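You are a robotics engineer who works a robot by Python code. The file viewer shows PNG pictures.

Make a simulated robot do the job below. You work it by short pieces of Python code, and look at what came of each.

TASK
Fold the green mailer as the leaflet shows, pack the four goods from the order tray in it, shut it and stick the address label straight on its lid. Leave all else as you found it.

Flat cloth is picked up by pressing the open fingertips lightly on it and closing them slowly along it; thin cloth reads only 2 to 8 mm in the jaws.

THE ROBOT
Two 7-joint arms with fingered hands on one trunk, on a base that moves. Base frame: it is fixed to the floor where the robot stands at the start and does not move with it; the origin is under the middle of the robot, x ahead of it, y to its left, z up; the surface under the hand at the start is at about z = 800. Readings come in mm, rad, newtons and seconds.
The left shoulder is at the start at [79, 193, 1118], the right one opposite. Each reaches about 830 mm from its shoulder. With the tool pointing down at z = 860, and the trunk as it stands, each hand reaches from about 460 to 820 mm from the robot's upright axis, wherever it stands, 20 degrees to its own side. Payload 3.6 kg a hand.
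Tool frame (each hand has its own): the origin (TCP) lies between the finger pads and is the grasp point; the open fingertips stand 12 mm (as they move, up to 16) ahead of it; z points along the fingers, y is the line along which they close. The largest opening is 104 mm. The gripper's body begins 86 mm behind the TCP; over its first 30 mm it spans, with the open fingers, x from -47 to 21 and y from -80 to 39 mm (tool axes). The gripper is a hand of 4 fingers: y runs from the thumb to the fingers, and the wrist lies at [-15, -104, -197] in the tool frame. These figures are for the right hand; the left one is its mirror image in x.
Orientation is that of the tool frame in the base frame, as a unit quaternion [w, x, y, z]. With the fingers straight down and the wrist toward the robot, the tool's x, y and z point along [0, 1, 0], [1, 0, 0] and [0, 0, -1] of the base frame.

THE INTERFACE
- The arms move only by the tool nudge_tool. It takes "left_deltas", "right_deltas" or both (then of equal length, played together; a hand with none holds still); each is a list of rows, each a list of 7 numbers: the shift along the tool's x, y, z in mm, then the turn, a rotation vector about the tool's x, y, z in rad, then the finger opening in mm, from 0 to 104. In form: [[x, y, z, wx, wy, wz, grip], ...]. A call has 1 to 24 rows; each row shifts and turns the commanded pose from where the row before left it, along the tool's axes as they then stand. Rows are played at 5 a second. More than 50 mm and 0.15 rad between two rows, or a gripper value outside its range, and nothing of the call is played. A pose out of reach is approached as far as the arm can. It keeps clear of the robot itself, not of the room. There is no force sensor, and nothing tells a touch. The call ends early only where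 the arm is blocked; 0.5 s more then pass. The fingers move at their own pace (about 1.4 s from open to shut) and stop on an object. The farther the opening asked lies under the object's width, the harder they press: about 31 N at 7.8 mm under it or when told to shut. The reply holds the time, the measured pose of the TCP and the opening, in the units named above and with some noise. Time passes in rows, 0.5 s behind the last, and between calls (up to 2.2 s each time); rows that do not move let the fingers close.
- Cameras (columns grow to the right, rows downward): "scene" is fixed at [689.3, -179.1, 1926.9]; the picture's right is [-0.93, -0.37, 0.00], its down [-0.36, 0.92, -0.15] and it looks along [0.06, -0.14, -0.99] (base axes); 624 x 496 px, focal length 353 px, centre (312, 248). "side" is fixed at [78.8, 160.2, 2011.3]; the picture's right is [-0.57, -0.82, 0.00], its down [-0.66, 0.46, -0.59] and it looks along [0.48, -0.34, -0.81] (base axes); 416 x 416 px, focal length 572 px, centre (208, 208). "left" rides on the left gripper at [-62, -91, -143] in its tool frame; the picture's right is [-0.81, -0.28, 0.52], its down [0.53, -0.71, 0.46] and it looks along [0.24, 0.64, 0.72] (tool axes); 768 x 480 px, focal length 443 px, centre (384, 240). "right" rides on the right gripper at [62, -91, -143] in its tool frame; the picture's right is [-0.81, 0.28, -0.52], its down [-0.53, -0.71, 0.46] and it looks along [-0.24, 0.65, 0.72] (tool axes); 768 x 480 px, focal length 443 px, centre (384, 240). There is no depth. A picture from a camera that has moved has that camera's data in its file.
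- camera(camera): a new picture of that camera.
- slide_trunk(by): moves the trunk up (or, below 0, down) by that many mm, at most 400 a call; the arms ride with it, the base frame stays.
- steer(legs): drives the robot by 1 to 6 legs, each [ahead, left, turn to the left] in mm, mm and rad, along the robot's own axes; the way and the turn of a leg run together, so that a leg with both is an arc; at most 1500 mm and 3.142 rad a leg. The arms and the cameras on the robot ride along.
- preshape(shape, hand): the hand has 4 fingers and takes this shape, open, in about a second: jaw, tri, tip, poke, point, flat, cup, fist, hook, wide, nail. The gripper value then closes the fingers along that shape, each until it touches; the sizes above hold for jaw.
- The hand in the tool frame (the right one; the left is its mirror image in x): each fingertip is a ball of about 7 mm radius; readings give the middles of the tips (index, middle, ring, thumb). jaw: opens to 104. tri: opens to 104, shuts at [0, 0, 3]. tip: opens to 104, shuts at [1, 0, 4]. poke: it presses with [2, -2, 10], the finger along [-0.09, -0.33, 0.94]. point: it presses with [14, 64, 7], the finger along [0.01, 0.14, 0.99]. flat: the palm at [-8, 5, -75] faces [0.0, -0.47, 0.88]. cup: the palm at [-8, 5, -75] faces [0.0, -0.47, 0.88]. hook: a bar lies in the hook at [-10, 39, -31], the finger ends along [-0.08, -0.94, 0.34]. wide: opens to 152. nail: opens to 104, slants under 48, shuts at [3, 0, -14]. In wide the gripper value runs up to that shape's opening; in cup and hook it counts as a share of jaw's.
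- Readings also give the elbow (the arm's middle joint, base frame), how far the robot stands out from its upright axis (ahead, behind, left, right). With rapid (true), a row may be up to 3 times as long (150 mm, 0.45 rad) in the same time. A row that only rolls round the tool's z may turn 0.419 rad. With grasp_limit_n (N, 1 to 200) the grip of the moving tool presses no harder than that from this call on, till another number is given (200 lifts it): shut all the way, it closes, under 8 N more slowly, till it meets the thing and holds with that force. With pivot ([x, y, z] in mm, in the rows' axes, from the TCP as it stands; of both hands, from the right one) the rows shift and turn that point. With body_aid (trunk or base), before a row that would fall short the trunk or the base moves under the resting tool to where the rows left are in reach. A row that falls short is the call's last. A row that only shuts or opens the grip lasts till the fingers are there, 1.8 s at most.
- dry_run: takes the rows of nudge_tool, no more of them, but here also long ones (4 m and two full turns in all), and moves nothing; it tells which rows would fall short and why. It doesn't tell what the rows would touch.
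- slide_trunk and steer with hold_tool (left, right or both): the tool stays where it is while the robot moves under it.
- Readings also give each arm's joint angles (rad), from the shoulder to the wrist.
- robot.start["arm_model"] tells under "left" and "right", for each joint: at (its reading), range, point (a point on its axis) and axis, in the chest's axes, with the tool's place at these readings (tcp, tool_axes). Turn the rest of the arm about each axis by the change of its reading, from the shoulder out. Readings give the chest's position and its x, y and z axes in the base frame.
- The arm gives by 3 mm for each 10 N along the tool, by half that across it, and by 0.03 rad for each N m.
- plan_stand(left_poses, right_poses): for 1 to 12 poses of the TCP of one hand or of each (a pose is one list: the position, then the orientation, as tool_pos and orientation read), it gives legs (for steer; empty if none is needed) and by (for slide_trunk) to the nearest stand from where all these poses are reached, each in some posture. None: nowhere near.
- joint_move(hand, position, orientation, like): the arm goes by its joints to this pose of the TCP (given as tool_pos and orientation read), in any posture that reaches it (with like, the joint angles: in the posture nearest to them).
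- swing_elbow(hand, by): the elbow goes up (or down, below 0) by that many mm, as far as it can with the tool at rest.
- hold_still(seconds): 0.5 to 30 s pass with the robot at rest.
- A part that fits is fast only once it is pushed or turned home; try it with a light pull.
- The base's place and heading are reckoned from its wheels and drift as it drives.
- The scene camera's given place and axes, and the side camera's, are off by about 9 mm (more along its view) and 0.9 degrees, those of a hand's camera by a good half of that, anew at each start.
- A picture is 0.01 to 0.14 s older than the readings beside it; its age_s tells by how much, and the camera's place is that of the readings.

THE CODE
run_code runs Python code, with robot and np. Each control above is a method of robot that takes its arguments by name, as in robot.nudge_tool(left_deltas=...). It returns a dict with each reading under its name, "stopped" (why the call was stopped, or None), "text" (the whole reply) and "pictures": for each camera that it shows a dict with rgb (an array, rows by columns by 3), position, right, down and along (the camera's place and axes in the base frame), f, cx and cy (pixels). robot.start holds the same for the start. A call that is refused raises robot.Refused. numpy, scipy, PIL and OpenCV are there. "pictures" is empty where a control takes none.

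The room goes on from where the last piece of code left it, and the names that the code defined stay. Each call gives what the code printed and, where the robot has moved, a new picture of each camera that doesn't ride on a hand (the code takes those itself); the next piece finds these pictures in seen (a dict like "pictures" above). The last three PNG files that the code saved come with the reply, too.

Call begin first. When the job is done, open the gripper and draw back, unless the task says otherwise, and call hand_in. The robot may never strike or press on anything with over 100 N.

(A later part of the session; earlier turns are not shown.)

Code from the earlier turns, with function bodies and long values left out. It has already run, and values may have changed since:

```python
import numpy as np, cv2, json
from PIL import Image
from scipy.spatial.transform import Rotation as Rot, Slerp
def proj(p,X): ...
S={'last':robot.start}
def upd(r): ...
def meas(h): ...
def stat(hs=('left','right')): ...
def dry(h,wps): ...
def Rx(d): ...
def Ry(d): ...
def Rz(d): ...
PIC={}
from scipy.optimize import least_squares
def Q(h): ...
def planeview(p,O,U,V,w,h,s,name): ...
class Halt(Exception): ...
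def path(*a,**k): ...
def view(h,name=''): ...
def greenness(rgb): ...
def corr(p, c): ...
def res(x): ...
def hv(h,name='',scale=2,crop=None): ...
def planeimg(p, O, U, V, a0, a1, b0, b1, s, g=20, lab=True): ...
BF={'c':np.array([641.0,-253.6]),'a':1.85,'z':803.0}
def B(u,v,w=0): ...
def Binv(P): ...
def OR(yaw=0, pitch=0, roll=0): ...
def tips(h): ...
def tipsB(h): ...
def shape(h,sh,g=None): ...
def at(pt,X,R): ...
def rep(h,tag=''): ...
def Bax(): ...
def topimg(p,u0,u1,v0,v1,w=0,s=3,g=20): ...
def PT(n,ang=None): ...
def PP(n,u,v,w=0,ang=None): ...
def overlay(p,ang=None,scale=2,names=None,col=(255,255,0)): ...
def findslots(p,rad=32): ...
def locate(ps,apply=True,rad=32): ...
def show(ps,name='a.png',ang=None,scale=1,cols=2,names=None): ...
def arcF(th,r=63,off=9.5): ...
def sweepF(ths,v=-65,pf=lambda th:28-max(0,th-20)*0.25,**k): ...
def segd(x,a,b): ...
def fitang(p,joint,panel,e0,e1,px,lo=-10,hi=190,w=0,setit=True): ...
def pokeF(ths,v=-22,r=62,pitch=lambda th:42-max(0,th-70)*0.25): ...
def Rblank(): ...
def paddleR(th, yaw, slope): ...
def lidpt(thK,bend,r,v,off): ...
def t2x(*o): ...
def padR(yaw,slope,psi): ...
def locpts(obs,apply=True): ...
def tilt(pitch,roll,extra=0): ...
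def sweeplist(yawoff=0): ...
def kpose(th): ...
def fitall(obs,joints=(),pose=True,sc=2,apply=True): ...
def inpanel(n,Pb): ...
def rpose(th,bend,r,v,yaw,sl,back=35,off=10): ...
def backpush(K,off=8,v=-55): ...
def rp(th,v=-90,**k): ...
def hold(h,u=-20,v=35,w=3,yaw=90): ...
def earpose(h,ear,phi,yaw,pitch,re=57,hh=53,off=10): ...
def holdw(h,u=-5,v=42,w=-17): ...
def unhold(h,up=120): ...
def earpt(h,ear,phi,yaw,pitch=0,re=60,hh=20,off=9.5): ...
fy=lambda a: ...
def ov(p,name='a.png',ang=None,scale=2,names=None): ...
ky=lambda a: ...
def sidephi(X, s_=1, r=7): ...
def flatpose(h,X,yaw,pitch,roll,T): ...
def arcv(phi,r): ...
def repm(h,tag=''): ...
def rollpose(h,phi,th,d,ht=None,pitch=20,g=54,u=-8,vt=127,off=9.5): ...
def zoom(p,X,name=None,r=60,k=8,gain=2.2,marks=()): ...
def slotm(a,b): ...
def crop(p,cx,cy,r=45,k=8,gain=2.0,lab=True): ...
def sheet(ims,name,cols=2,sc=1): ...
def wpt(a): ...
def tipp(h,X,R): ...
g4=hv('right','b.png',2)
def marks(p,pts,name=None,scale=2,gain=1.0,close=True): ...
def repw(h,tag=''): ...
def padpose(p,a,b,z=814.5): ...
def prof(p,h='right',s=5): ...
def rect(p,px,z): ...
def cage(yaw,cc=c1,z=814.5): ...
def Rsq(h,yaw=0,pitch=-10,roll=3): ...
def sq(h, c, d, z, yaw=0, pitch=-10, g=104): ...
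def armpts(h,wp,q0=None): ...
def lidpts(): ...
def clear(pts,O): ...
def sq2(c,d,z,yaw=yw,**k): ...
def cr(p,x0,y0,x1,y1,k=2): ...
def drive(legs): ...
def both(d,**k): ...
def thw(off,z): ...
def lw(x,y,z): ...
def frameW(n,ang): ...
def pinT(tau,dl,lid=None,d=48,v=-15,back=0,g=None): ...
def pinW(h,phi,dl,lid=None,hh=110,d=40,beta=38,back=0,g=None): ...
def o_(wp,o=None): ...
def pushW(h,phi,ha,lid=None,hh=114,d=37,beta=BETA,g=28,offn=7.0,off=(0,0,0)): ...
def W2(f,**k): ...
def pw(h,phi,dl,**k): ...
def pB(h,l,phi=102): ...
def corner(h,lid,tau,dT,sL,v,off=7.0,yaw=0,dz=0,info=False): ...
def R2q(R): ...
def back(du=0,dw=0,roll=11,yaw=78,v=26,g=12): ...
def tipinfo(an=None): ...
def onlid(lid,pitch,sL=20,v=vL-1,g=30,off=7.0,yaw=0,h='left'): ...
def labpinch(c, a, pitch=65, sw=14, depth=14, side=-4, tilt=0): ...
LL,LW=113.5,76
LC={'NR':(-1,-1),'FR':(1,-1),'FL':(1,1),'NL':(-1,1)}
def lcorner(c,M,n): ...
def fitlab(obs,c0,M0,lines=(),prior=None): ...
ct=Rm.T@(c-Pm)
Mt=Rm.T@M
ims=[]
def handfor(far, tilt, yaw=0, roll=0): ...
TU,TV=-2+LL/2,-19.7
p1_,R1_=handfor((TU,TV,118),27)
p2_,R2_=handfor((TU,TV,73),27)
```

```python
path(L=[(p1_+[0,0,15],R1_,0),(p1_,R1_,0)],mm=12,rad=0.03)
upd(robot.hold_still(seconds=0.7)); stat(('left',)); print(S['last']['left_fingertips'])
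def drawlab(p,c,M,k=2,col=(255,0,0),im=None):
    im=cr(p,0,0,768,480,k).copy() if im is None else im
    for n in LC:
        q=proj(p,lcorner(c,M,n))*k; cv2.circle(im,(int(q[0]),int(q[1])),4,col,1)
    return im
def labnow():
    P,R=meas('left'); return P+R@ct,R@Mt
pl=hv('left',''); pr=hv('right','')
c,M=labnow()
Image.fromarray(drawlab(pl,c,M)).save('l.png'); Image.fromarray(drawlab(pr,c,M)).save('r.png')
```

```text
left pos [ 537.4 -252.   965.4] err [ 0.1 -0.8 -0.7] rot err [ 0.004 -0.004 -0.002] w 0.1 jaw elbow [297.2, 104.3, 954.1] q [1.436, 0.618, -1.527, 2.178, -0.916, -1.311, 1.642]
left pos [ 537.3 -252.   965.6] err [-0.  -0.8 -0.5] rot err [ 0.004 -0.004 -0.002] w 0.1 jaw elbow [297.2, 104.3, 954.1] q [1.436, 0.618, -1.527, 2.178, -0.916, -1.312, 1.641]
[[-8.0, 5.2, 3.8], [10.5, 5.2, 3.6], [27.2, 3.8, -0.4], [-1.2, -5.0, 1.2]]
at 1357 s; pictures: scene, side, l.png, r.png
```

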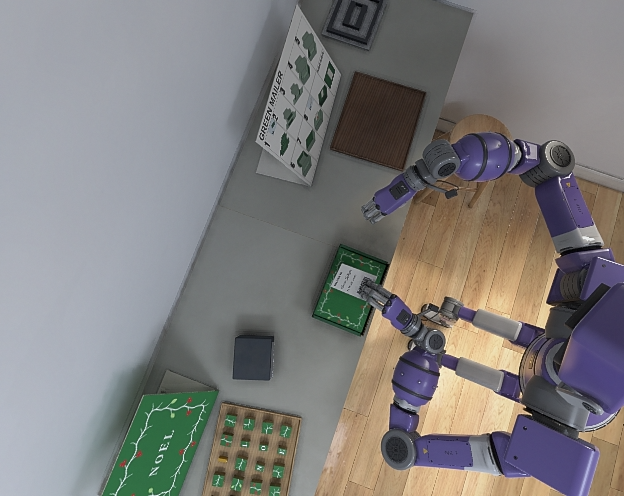

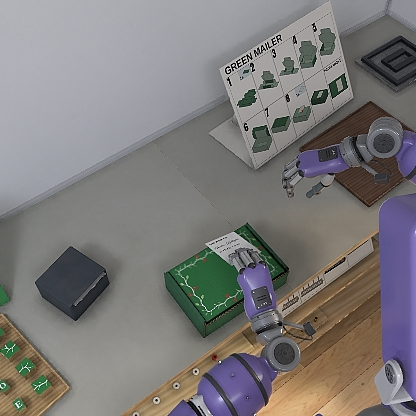

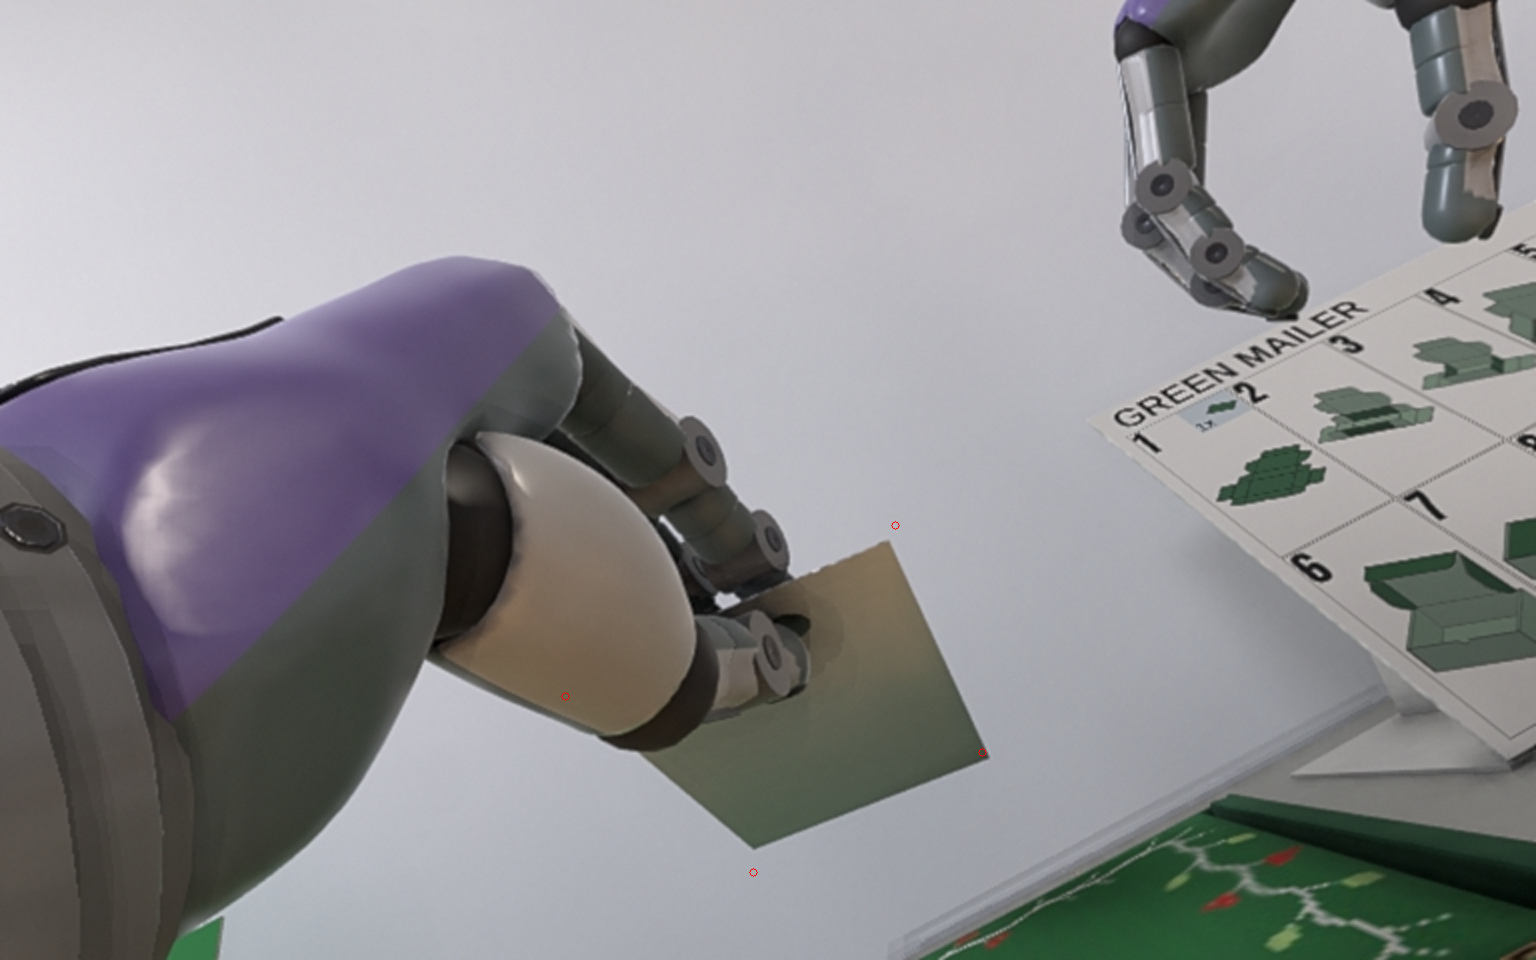

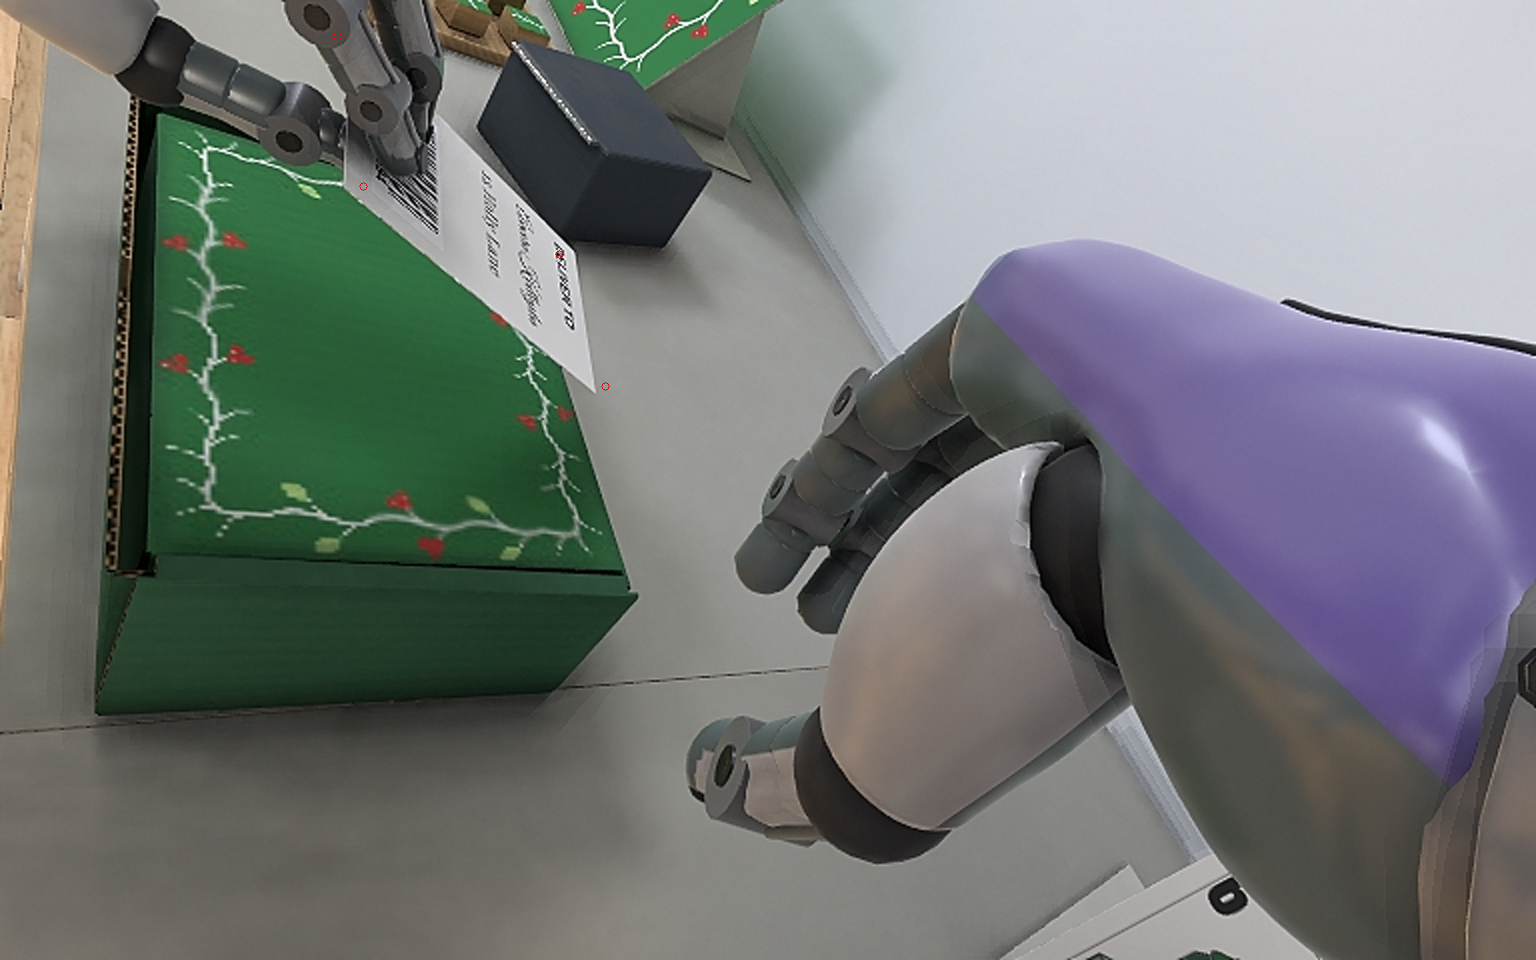

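```python
h2=lambda *a:np.array(a)/2
oL=[(pl,'NR',h2(889,540),1),(pl,'FR',h2(989,758),1),(pl,'FL',h2(754,849),1)]; lL=[(pl,'NL','FL',h2(641,753),1),(pl,'NL','NR',h2(740,604),.5)]
oR=[(pr,'NR',h2(344,185),1),(pr,'FR',h2(596,393),1),(pr,'FL',h2(576,251),1)]; lR=[(pr,'NL','FL',h2(440,117),1),(pr,'NL','NR',h2(345,122),1)]
def showlab(c,M):
    print({n:Binv(lcorner(c,M,n)).round(1).tolist() for n in LC})
for o,l in [(oL,lL),(oR,lR),(oL+oR,lL+lR)]:
    c1,M1=fitlab(o,c,M,l); showlab(c1,M1)
print('tips',((tips('left')-c1)@M1).round(1))
```

```text
c [ 579.  -247.8  948. ] ypr [-1.  26.5  6.5] res [-0.   0.1  0.1 -0.1 -0.1  0.1  0.1  0.1]
{'NR': [-47.8, -55.6, 166.5], 'FR': [53.7, -59.6, 115.8], 'FL': [60.4, 15.7, 123.5], 'NL': [-41.0, 19.7, 174.2]}
c [ 576.9 -248.2  947.3] ypr [-1.5 25.9  6.2] res [-0.6  0.1  0.4 -0.2 -0.5  0.2  0.3  0.6]
{'NR': [-50.4, -55.5, 165.4], 'FR': [51.6, -60.4, 115.8], 'FL': [58.8, 14.9, 123.1], 'NL': [-43.2, 19.8, 172.8]}
c [ 576.7 -248.1  947.7] ypr [-1.2 26.1  6.5] res [ 0.7  0.3  1.1 -0.5  0.   0.1 -0.3 -0.4  0.1 -0.6 -0.7 -0.6 -0.8 -0.1  0.9  0.8]
{'NR': [-50.3, -55.6, 165.8], 'FR': [51.5, -60.0, 115.8], 'FL': [58.5, 15.2, 123.5], 'NL': [-43.3, 19.6, 173.5]}
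tips [[-41.5 -13.2   5.1]
 [-37.9   4.9   4.5]
 [-38.2  22.    2.2]
 [-41.9  -6.6  -5.5]]
at 1357 s; pictures: none, as the robot has not moved
```

```python
from scipy.ndimage import map_coordinates
def setlab(c,M):
    global ct,Mt
    P,R=meas('left'); ct=R.T@(c-P); Mt=R.T@M
setlab(c1,M1)
def edgepts(p,c,M,n1,n2,t0,t1,rng=8,N=14,sign=0):
    g=np.asarray(p['rgb']).astype(float); g=g[...,0]*.4+g[...,1]*.2+g[...,2]*.4
    A,Bc=lcorner(c,M,n1),lcorner(c,M,n2); out=[]
    a,b=proj(p,A),proj(p,Bc); d=(b-a)/np.linalg.norm(b-a); nn=np.array([-d[1],d[0]])
    if nn@(proj(p,c)-a)<0: nn=-nn   # inward
    for t in np.linspace(t0,t1,N):
        q=proj(p,A+(Bc-A)*t); s=np.arange(-rng,rng+.01,.25)
        pr_=np.mean([map_coordinates(g,[q[1]+s*nn[1]+k*d[1]-.5,q[0]+s*nn[0]+k*d[0]-.5],order=1,mode='nearest') for k in (-1,0,1)],0)
        gr=np.convolve(np.gradient(pr_),np.ones(5)/5,'same'); gr=gr*sign if sign else abs(gr)
        i=np.argmax(gr[3:-3])+3; out.append(q+s[i]*nn)
    return out
def autolab(specs,c,M,show='a.png',prior=None):
    for rng in (9,4,2.5):
        L_=[(p,n1,n2,q) for p,n1,n2,t0,t1,sg in specs for q in edgepts(p,c,M,n1,n2,t0,t1,rng,sign=sg)]
        c0,M0=c,M
        def un(x): return c0+x[:3], Rot.from_rotvec(x[3:]).as_matrix()@M0
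        def f(x):
            c,M=un(x); r=[]; K={}
            for p,n1,n2,px in L_:
                k=(id(p),n1,n2)
                if k not in K:
                    a=proj(p,lcorner(c,M,n1)); b=proj(p,lcorner(c,M,n2)); K[k]=(a,(b-a)/np.linalg.norm(b-a))
                a,d=K[k]; r.append(d[0]*(px[1]-a[1])-d[1]*(px[0]-a[0]))
            return np.r_[r,0.02*x[:3],1*x[3:],prior(c,M) if prior else []]
        s=least_squares(f,np.zeros(6),loss='soft_l1',f_scale=0.7); c,M=un(s.x)
    e=Rot.from_matrix(Rz(-BF['a'])@M).as_euler('ZYX',degrees=True)
    print('centre',Binv(c).round(1),'yaw/tilt/roll',e.round(1),'med res',np.median(abs(s.fun)).round(2)); showlab(c,M)
    ims=[]
    for p in {id(s_[0]):s_[0] for s_ in specs}.values():
        im=cr(p,0,0,768,480,3).copy()
        for p2,n1,n2,px in L_:
            if p2 is p: cv2.circle(im,(int(px[0]*3),int(px[1]*3)),1,(255,0,255),-1)
        drawlab(p,c,M,3,im=im); q=proj(p,c)*3; x0=int(np.clip(q[0]-500,0,2304-900)); y0=int(np.clip(q[1]-400,0,1440-760))
        ims.append(im[y0:y0+760,x0:x0+900])
    if show: sheet(ims,show,cols=2)
    return c,M
def measlab(show='a.png'):
    global pl,pr
    pl=hv('left',''); pr=hv('right','')
    c,M=labnow()
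    return autolab([(pl,'NR','FR',.08,.92,-1),(pl,'FR','FL',.08,.92,-1),(pl,'NL','FL',.62,.93,-1),(pl,'NR','NL',.04,.22,-1),
      (pr,'NR','FR',.08,.92,1),(pr,'FR','FL',.08,.92,1),(pr,'NL','FL',.5,.92,1)],c,M,show)
p1_,R1_=handfor((TU,TV,95),27)
path(L=[(p1_,R1_,0)],mm=3,rad=0.015)
upd(robot.hold_still(seconds=0.7)); print(S['last']['left_fingertips'])
c1,M1=measlab()
```

```text
left pos [ 538.3 -251.5  941.9] err [ 0.2  1.8 -0.9] rot err [ 0.003 -0.002 -0.002] w 0.1 jaw elbow [290.4, 80.1, 930.9] q [1.354, 0.534, -1.524, 2.091, -0.998, -1.419, 1.714]
[[-6.0, 5.2, 4.5], [11.1, 3.9, 3.4], [26.7, 3.5, -0.8], [-1.2, -5.0, 1.2]]
centre [  2.4 -18.3 120.2] yaw/tilt/roll [ 1.  26.9 -0.5] med res 0.25
{'NR': [-47.4, -57.2, 146.2], 'FR': [53.8, -55.4, 94.9], 'FL': [52.2, 20.6, 94.3], 'NL': [-49.0, 18.8, 145.6]}
at 1360 s; pictures: scene, side, a.png
```

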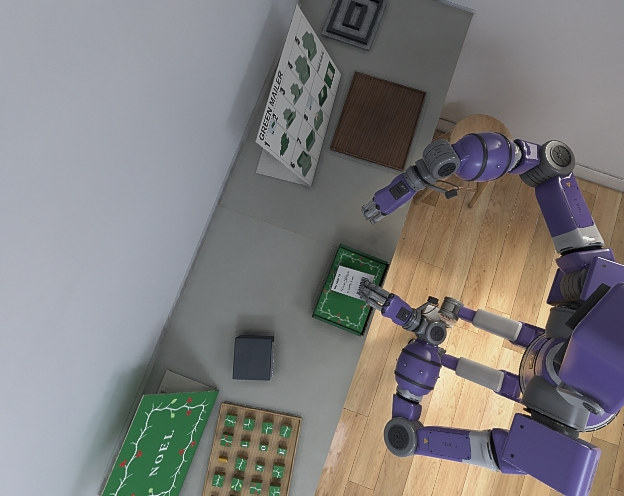

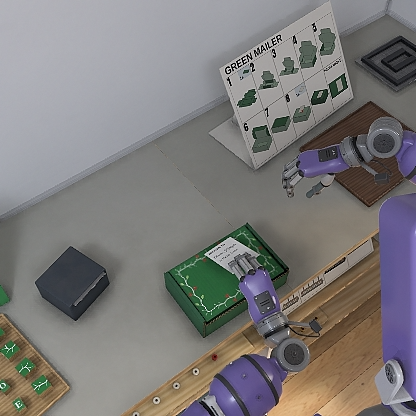

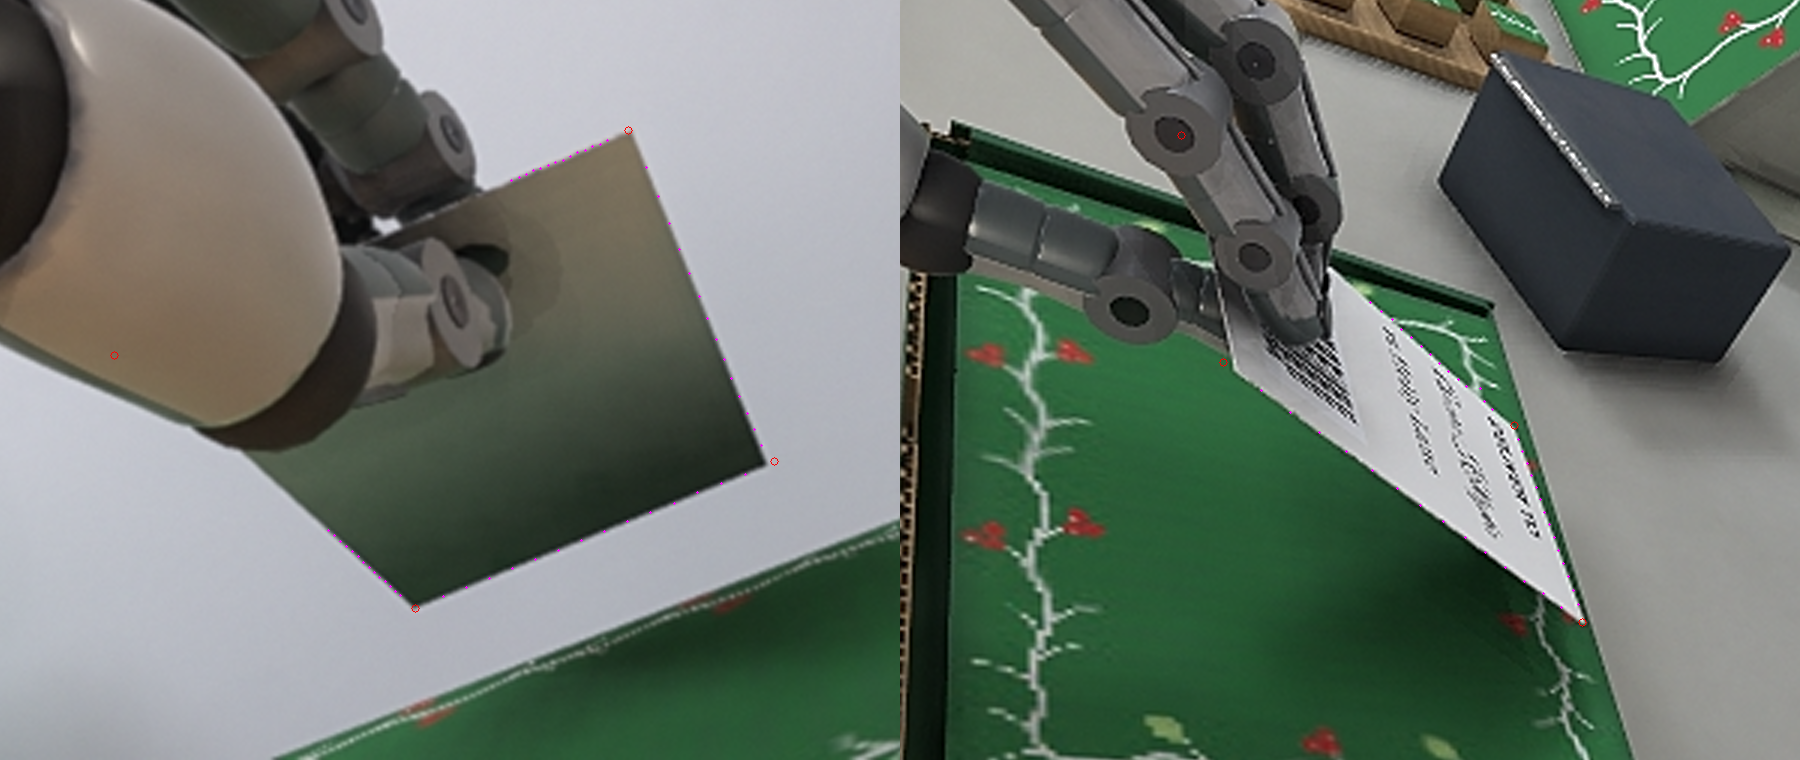

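```python
print([ (j['range']) for j in robot.start['arm_model']['left']['joints']] if 'joints' in robot.start['arm_model']['left'] else robot.start['arm_model']['left'])
setlab(c1,M1)
p2_,R2_=handfor((TU,TV,77),27,yaw=0.3)
r=dry('left',[(p2_,R2_,0),(p2_+[-12,0,-36],R2_,0),(p2_+[-60,0,-36],R2_,0),(p2_+[-90,0,40],R2_,0)])
path(L=[(p2_,R2_,0)],mm=3,rad=0.015)
upd(robot.hold_still(seconds=0.7)); print(S['last']['left_fingertips'])
c1,M1=measlab()
```

```text
{'at': [1.84935, 0.72571, -0.96168, 2.26771, 1.00182, -1.89246, 1.23726], 'range': [[-1.15192, 2.96706], [-0.40143, 2.56563], [-2.56563, 2.56563], [0.03491, 2.51327], [-2.86234, 2.86234], [-2.00713, 2.00713], [-3.00197, 3.00197]], 'point': [[20.0, 124.6, 0.0], [20.0, 192.6, 0.0], [87.3, 254.7, 19.2], [255.1, 381.8, 84.6], [261.3, 302.5, 139.5], [225.9, 127.0, 218.8], [277.1, 127.0, 198.7]], 'axis': [[0.0, -1.0, 0.0], [-0.2749, 0.0, 0.9615], [-0.7192, -0.6637, -0.2056], [0.5905, -0.428, -0.6842], [0.181, 0.8964, -0.4045], [-0.3445, -0.3275, -0.8798], [-0.9312, -0.0001, 0.3646]], 'slides': [False, False, False, False, False, False, False], 'tcp': [418.2, 112.0, 105.5], 'tool_axes': [[-0.0001, 1.0, -0.0001], [0.8516, 0.0001, 0.5243], [0.5243, 0.0, -0.8516]]}
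every row is in reach
left fingertips at the last pose, as now bent (base frame): [[455.0, -259.0, 967.0], [456.0, -242.0, 964.0], [455.0, -225.0, 963.0], [450.0, -254.0, 958.0]]
left pos [ 539.1 -251.2  923.4] err [-0.8  1.7 -1. ] rot err [0.002 0.001 0.   ] w 0.1 jaw elbow [285.2, 83.7, 931.0] q [1.349, 0.543, -1.557, 2.047, -1.025, -1.396, 1.77]
[[-1.5, 4.0, 3.4], [11.1, 3.9, 3.4], [26.7, 3.5, -0.8], [2.0, -6.8, 1.9]]
centre [  4.5 -14.8 101.9] yaw/tilt/roll [ 3.  27.   1.9] med res 0.26
{'NR': [-44.5, -55.4, 126.6], 'FR': [56.4, -50.1, 75.0], 'FL': [53.6, 25.8, 77.3], 'NL': [-47.4, 20.5, 128.8]}
at 1362 s; pictures: scene, side, a.png
```

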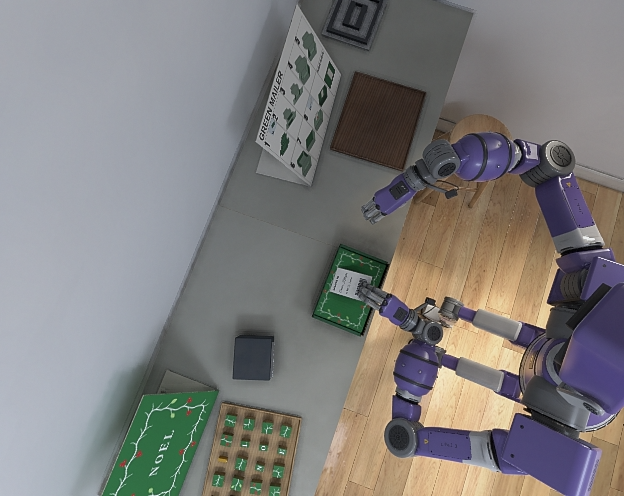

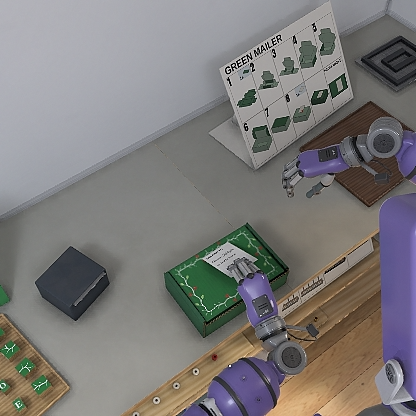

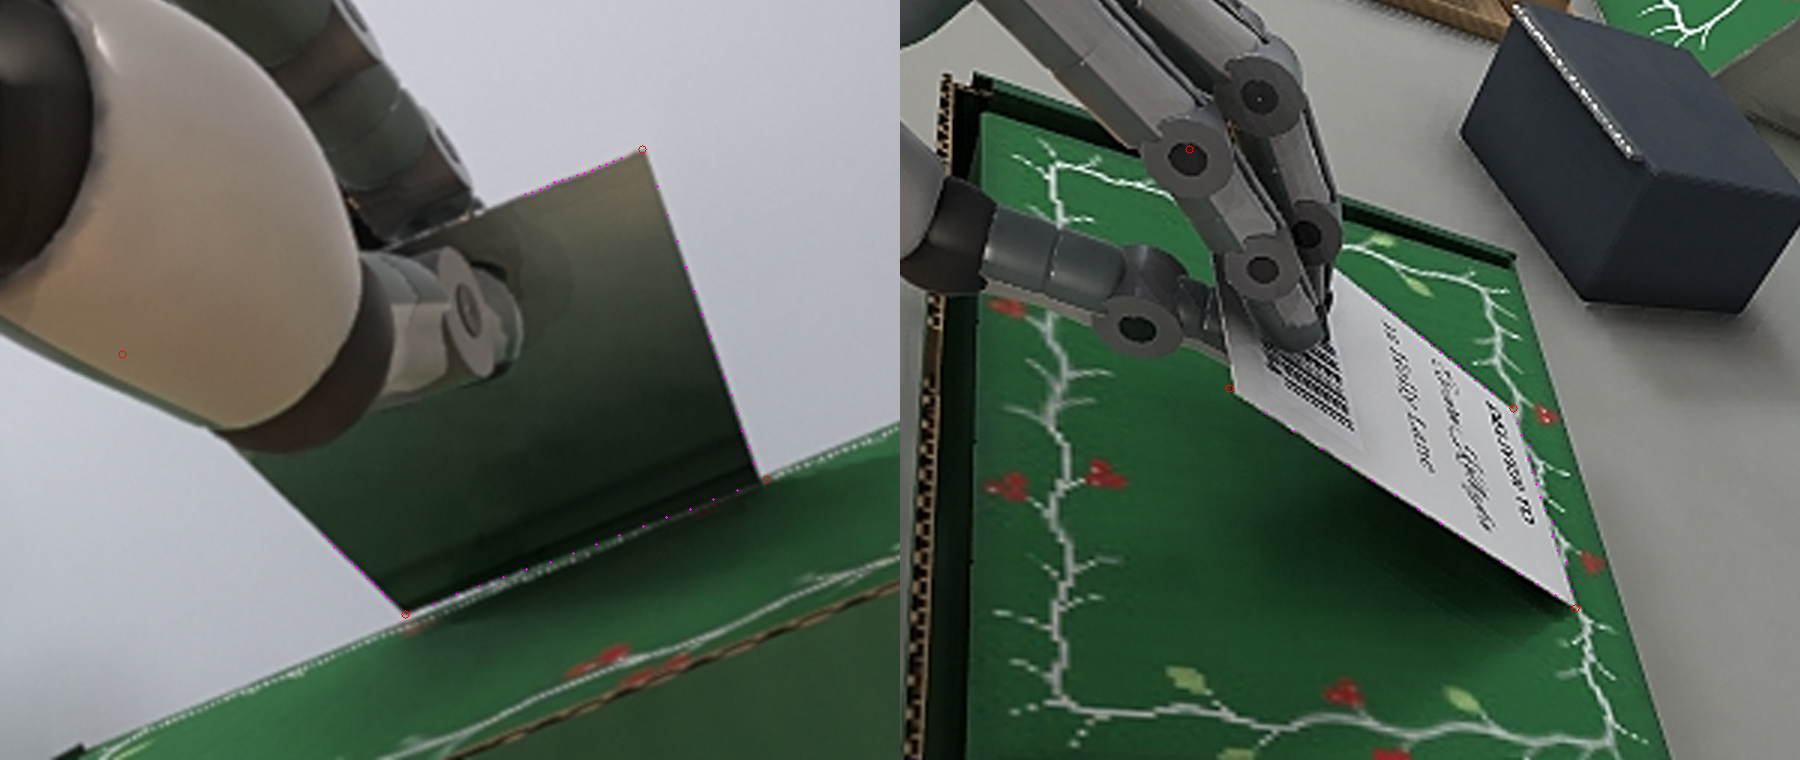

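```python
setlab(c1,M1)
p2_,R2_=handfor((TU,TV,81),27,yaw=0.3)
path(L=[(p2_,R2_,0)],mm=2,rad=0.015,grasp_limit_n=7)
for i in range(4):
    upd(robot.hold_still(seconds=0.7)); print(S['last']['left_fingertips'],S['last']['left_width'])
c1,M1=measlab()
```

```text
left pos [ 538.5 -253.7  927.3] err [-0.2  0.9 -1.2] rot err [ 0.002  0.001 -0.001] w 0.1 jaw elbow [284.9, 86.8, 932.6] q [1.351, 0.557, -1.552, 2.059, -1.026, -1.368, 1.805]
[[-6.0, 5.3, 3.9], [11.4, 5.0, 4.0], [27.0, 3.7, 0.2], [-1.4, -5.5, 2.9]] 0.1
[[-6.0, 5.3, 3.9], [11.4, 5.0, 4.0], [27.0, 3.7, 0.2], [-1.4, -5.5, 2.9]] 0.1
[[-6.0, 5.3, 3.9], [11.4, 5.0, 4.0], [27.0, 3.7, 0.2], [-1.4, -5.5, 2.9]] 0.1
[[-6.0, 5.3, 3.9], [11.2, 5.0, 1.3], [27.0, 3.7, 0.2], [0.1, -6.2, 3.1]] 0.1
centre [  3.9 -22.6 105.9] yaw/tilt/roll [-0.5 26.8 -0.5] med res 0.27
{'NR': [-46.9, -60.2, 131.8], 'FR': [54.4, -61.0, 80.6], 'FL': [54.7, 15.0, 80.1], 'NL': [-46.6, 15.8, 131.2]}
at 1366 s; pictures: scene, side, a.png
```

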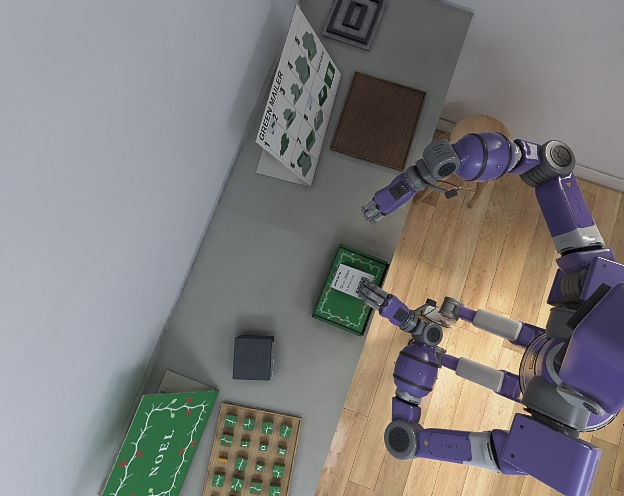

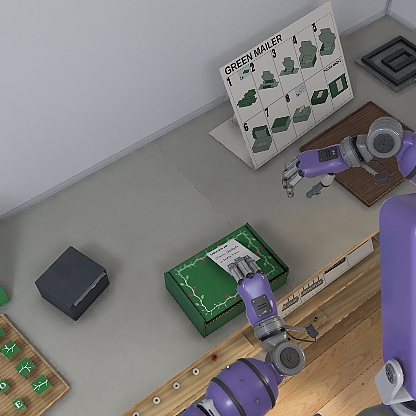

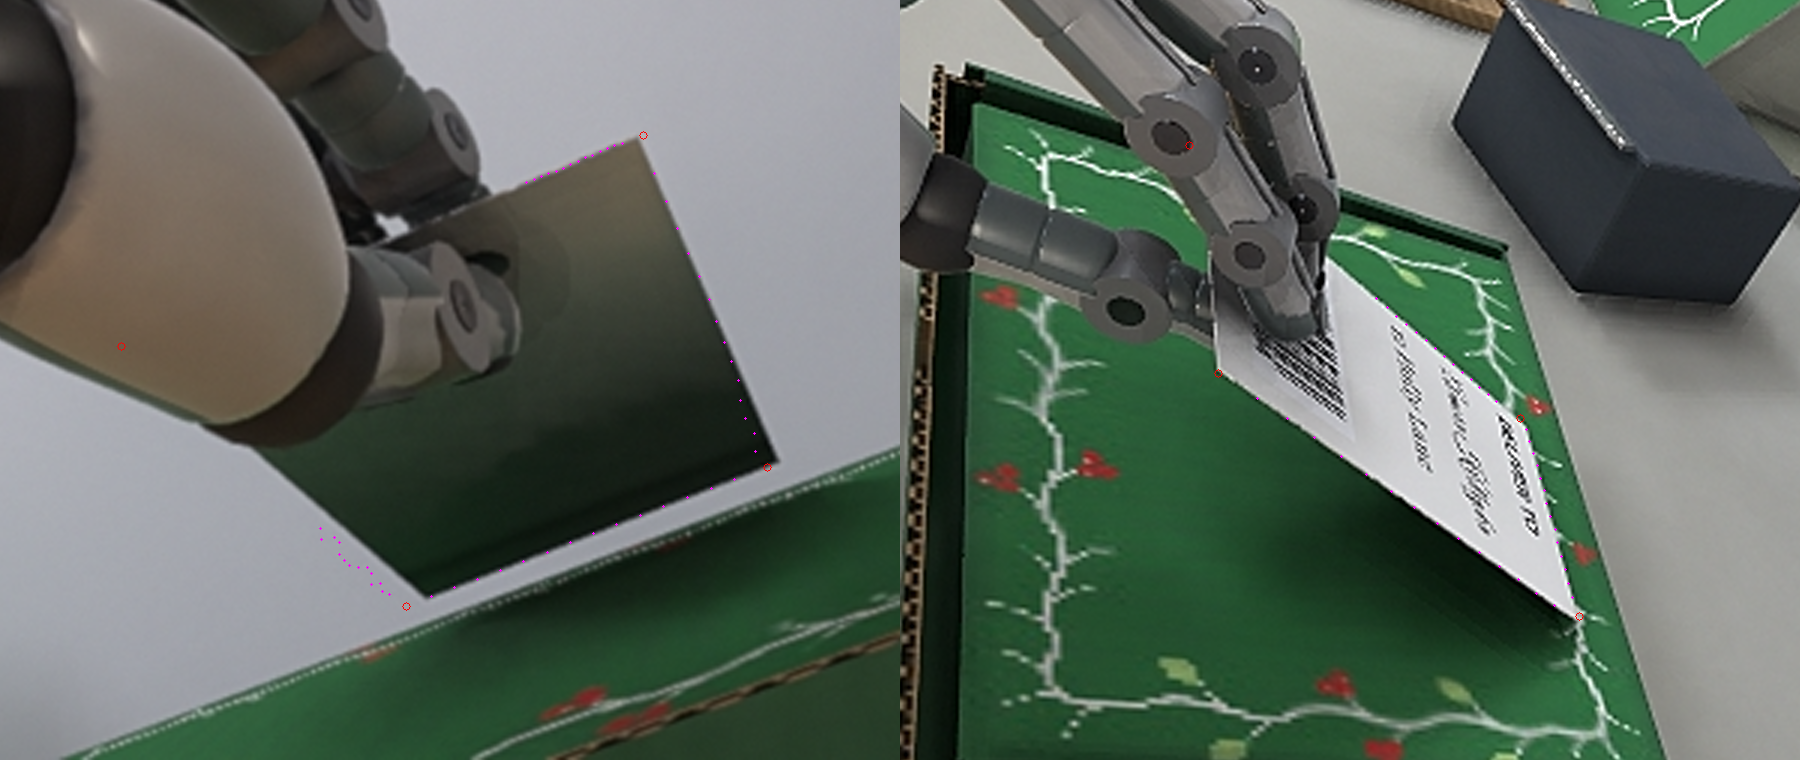

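```python
def specs_(): return [(pl,'NR','FR',.08,.92,-1),(pl,'FR','FL',.08,.92,-1),(pl,'NL','FL',.62,.93,-1),(pl,'NR','NL',.04,.22,-1),
      (pr,'NR','FR',.08,.92,1),(pr,'FR','FL',.08,.92,1),(pr,'NL','FL',.5,.92,1)]
cg=c1+np.array([0,-3,0]); Mg=Rz(-2)@M1
c1,M1=autolab(specs_(),cg,Mg,show='')
c1,M1=autolab(specs_(),c1,M1,show='b.png')
setlab(c1,M1)
upd(robot.hold_still(seconds=2)); print(S['last']['left_fingertips'],S['last']['left_width'])
c2,M2=measlab()
```

```text
centre [  5.  -23.8 105.9] yaw/tilt/roll [-3.  26.7 -0.8] med res 0.28
{'NR': [-47.4, -59.2, 131.9], 'FR': [53.9, -64.4, 80.9], 'FL': [57.3, 11.5, 79.9], 'NL': [-44.0, 16.7, 130.9]}
centre [  5.  -23.9 105.9] yaw/tilt/roll [-3.  26.7 -0.8] med res 0.27
{'NR': [-47.4, -59.2, 131.9], 'FR': [53.9, -64.4, 80.9], 'FL': [57.3, 11.5, 79.9], 'NL': [-44.0, 16.7, 130.9]}
[[-6.0, 5.3, 3.9], [11.2, 5.0, 1.3], [27.0, 3.7, 0.2], [-0.3, -5.8, 2.0]] 0.1
centre [  4.7 -23.3 105.7] yaw/tilt/roll [-2.5 26.7 -0.4] med res 0.25
{'NR': [-47.5, -59.0, 131.5], 'FR': [53.7, -63.5, 80.4], 'FL': [56.9, 12.4, 79.9], 'NL': [-44.4, 17.0, 131.0]}
at 1368 s; pictures: scene, side, b.png, a.png
```

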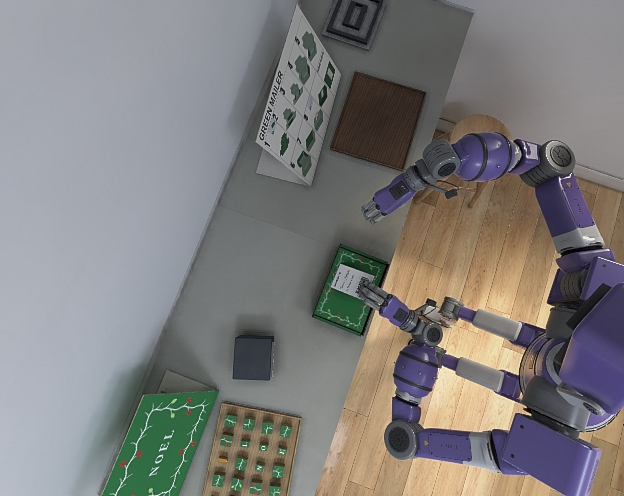

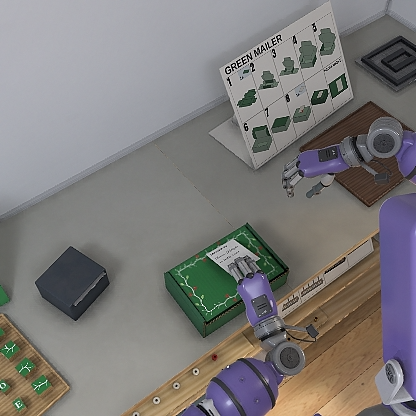

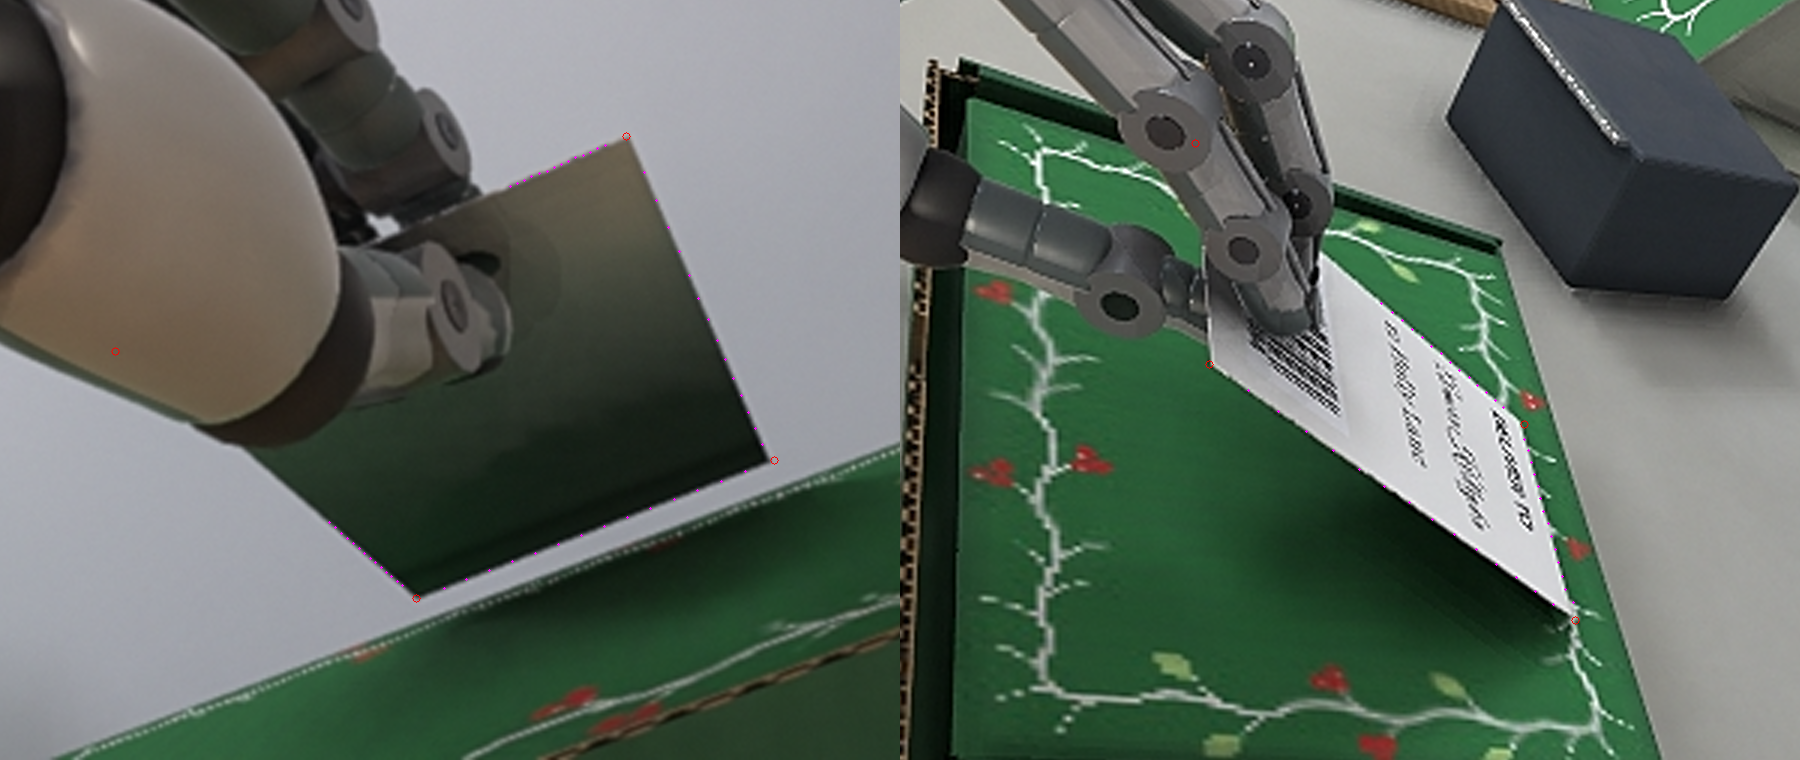

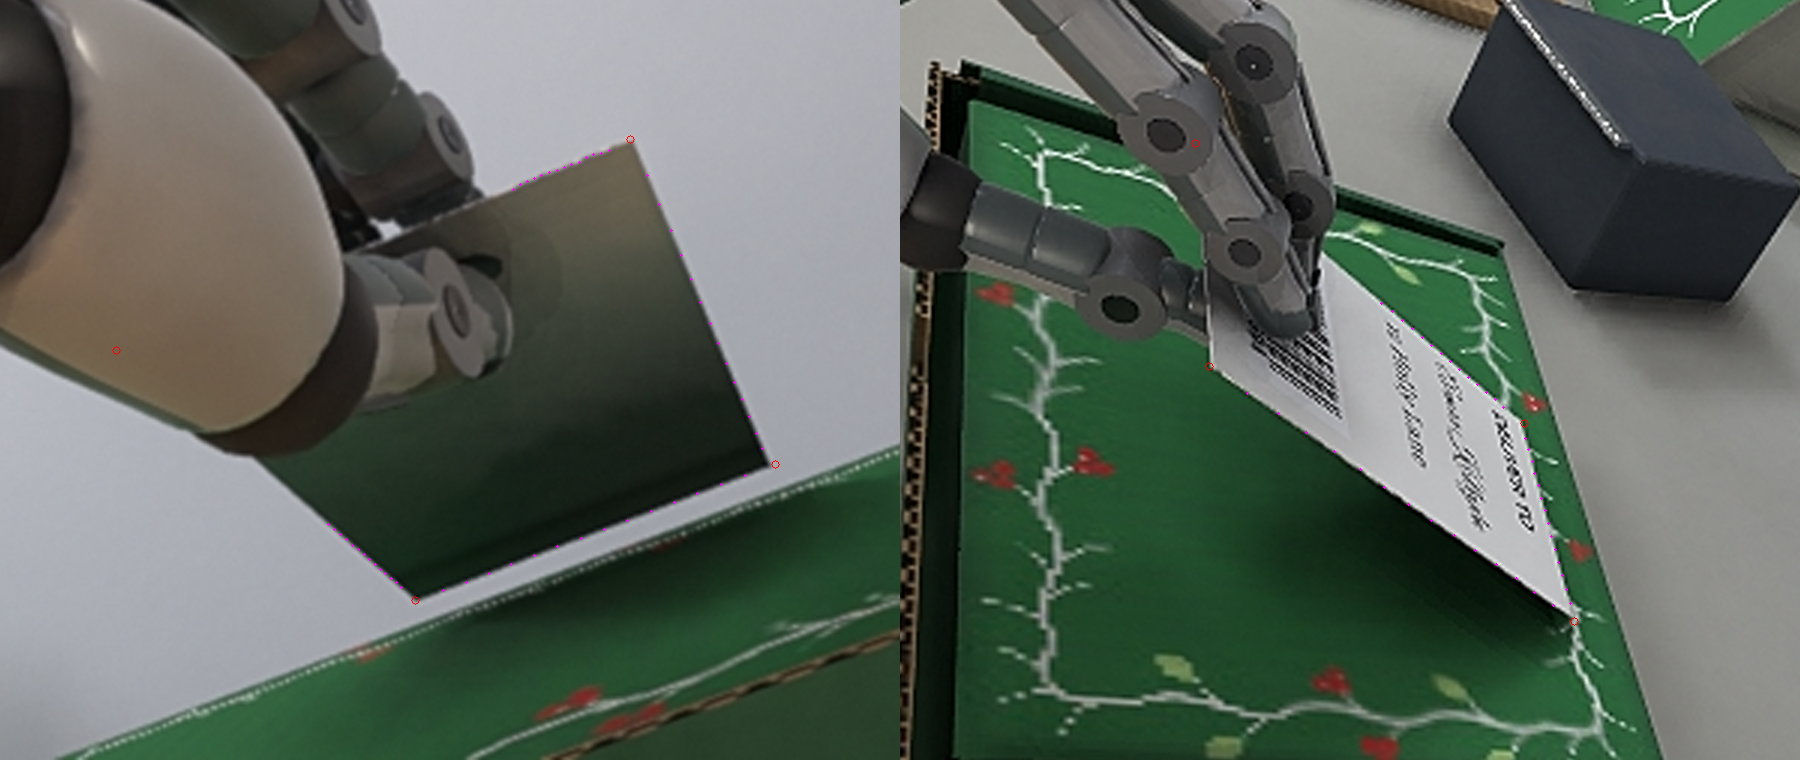

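```python
setlab(c2,M2)
p2_,R2_=handfor((TU,TV,77),27,yaw=0)
path(L=[(p2_,R2_,0)],mm=1.5,rad=0.012)
upd(robot.hold_still(seconds=0.7)); print(S['last']['left_fingertips'],S['last']['left_width'])
c2,M2=measlab()
```

```text
left pos [ 538.4 -250.8  923.4] err [ 0.3  1.  -0.9] rot err [ 0.003 -0.    -0.006] w 0.1 jaw elbow [285.0, 82.0, 927.9] q [1.335, 0.539, -1.545, 2.049, -1.031, -1.401, 1.778]
[[-6.0, 5.3, 3.9], [11.2, 5.0, 1.3], [27.0, 3.7, 0.2], [-0.3, -5.8, 2.0]] 0.1
centre [  5.7 -17.7 100.4] yaw/tilt/roll [ 0.2 27.4  0.4] med res 0.22
{'NR': [-44.6, -55.9, 126.3], 'FR': [56.1, -55.5, 74.1], 'FL': [56.1, 20.5, 74.6], 'NL': [-44.7, 20.1, 126.8]}
at 1370 s; pictures: scene, side, a.png
```

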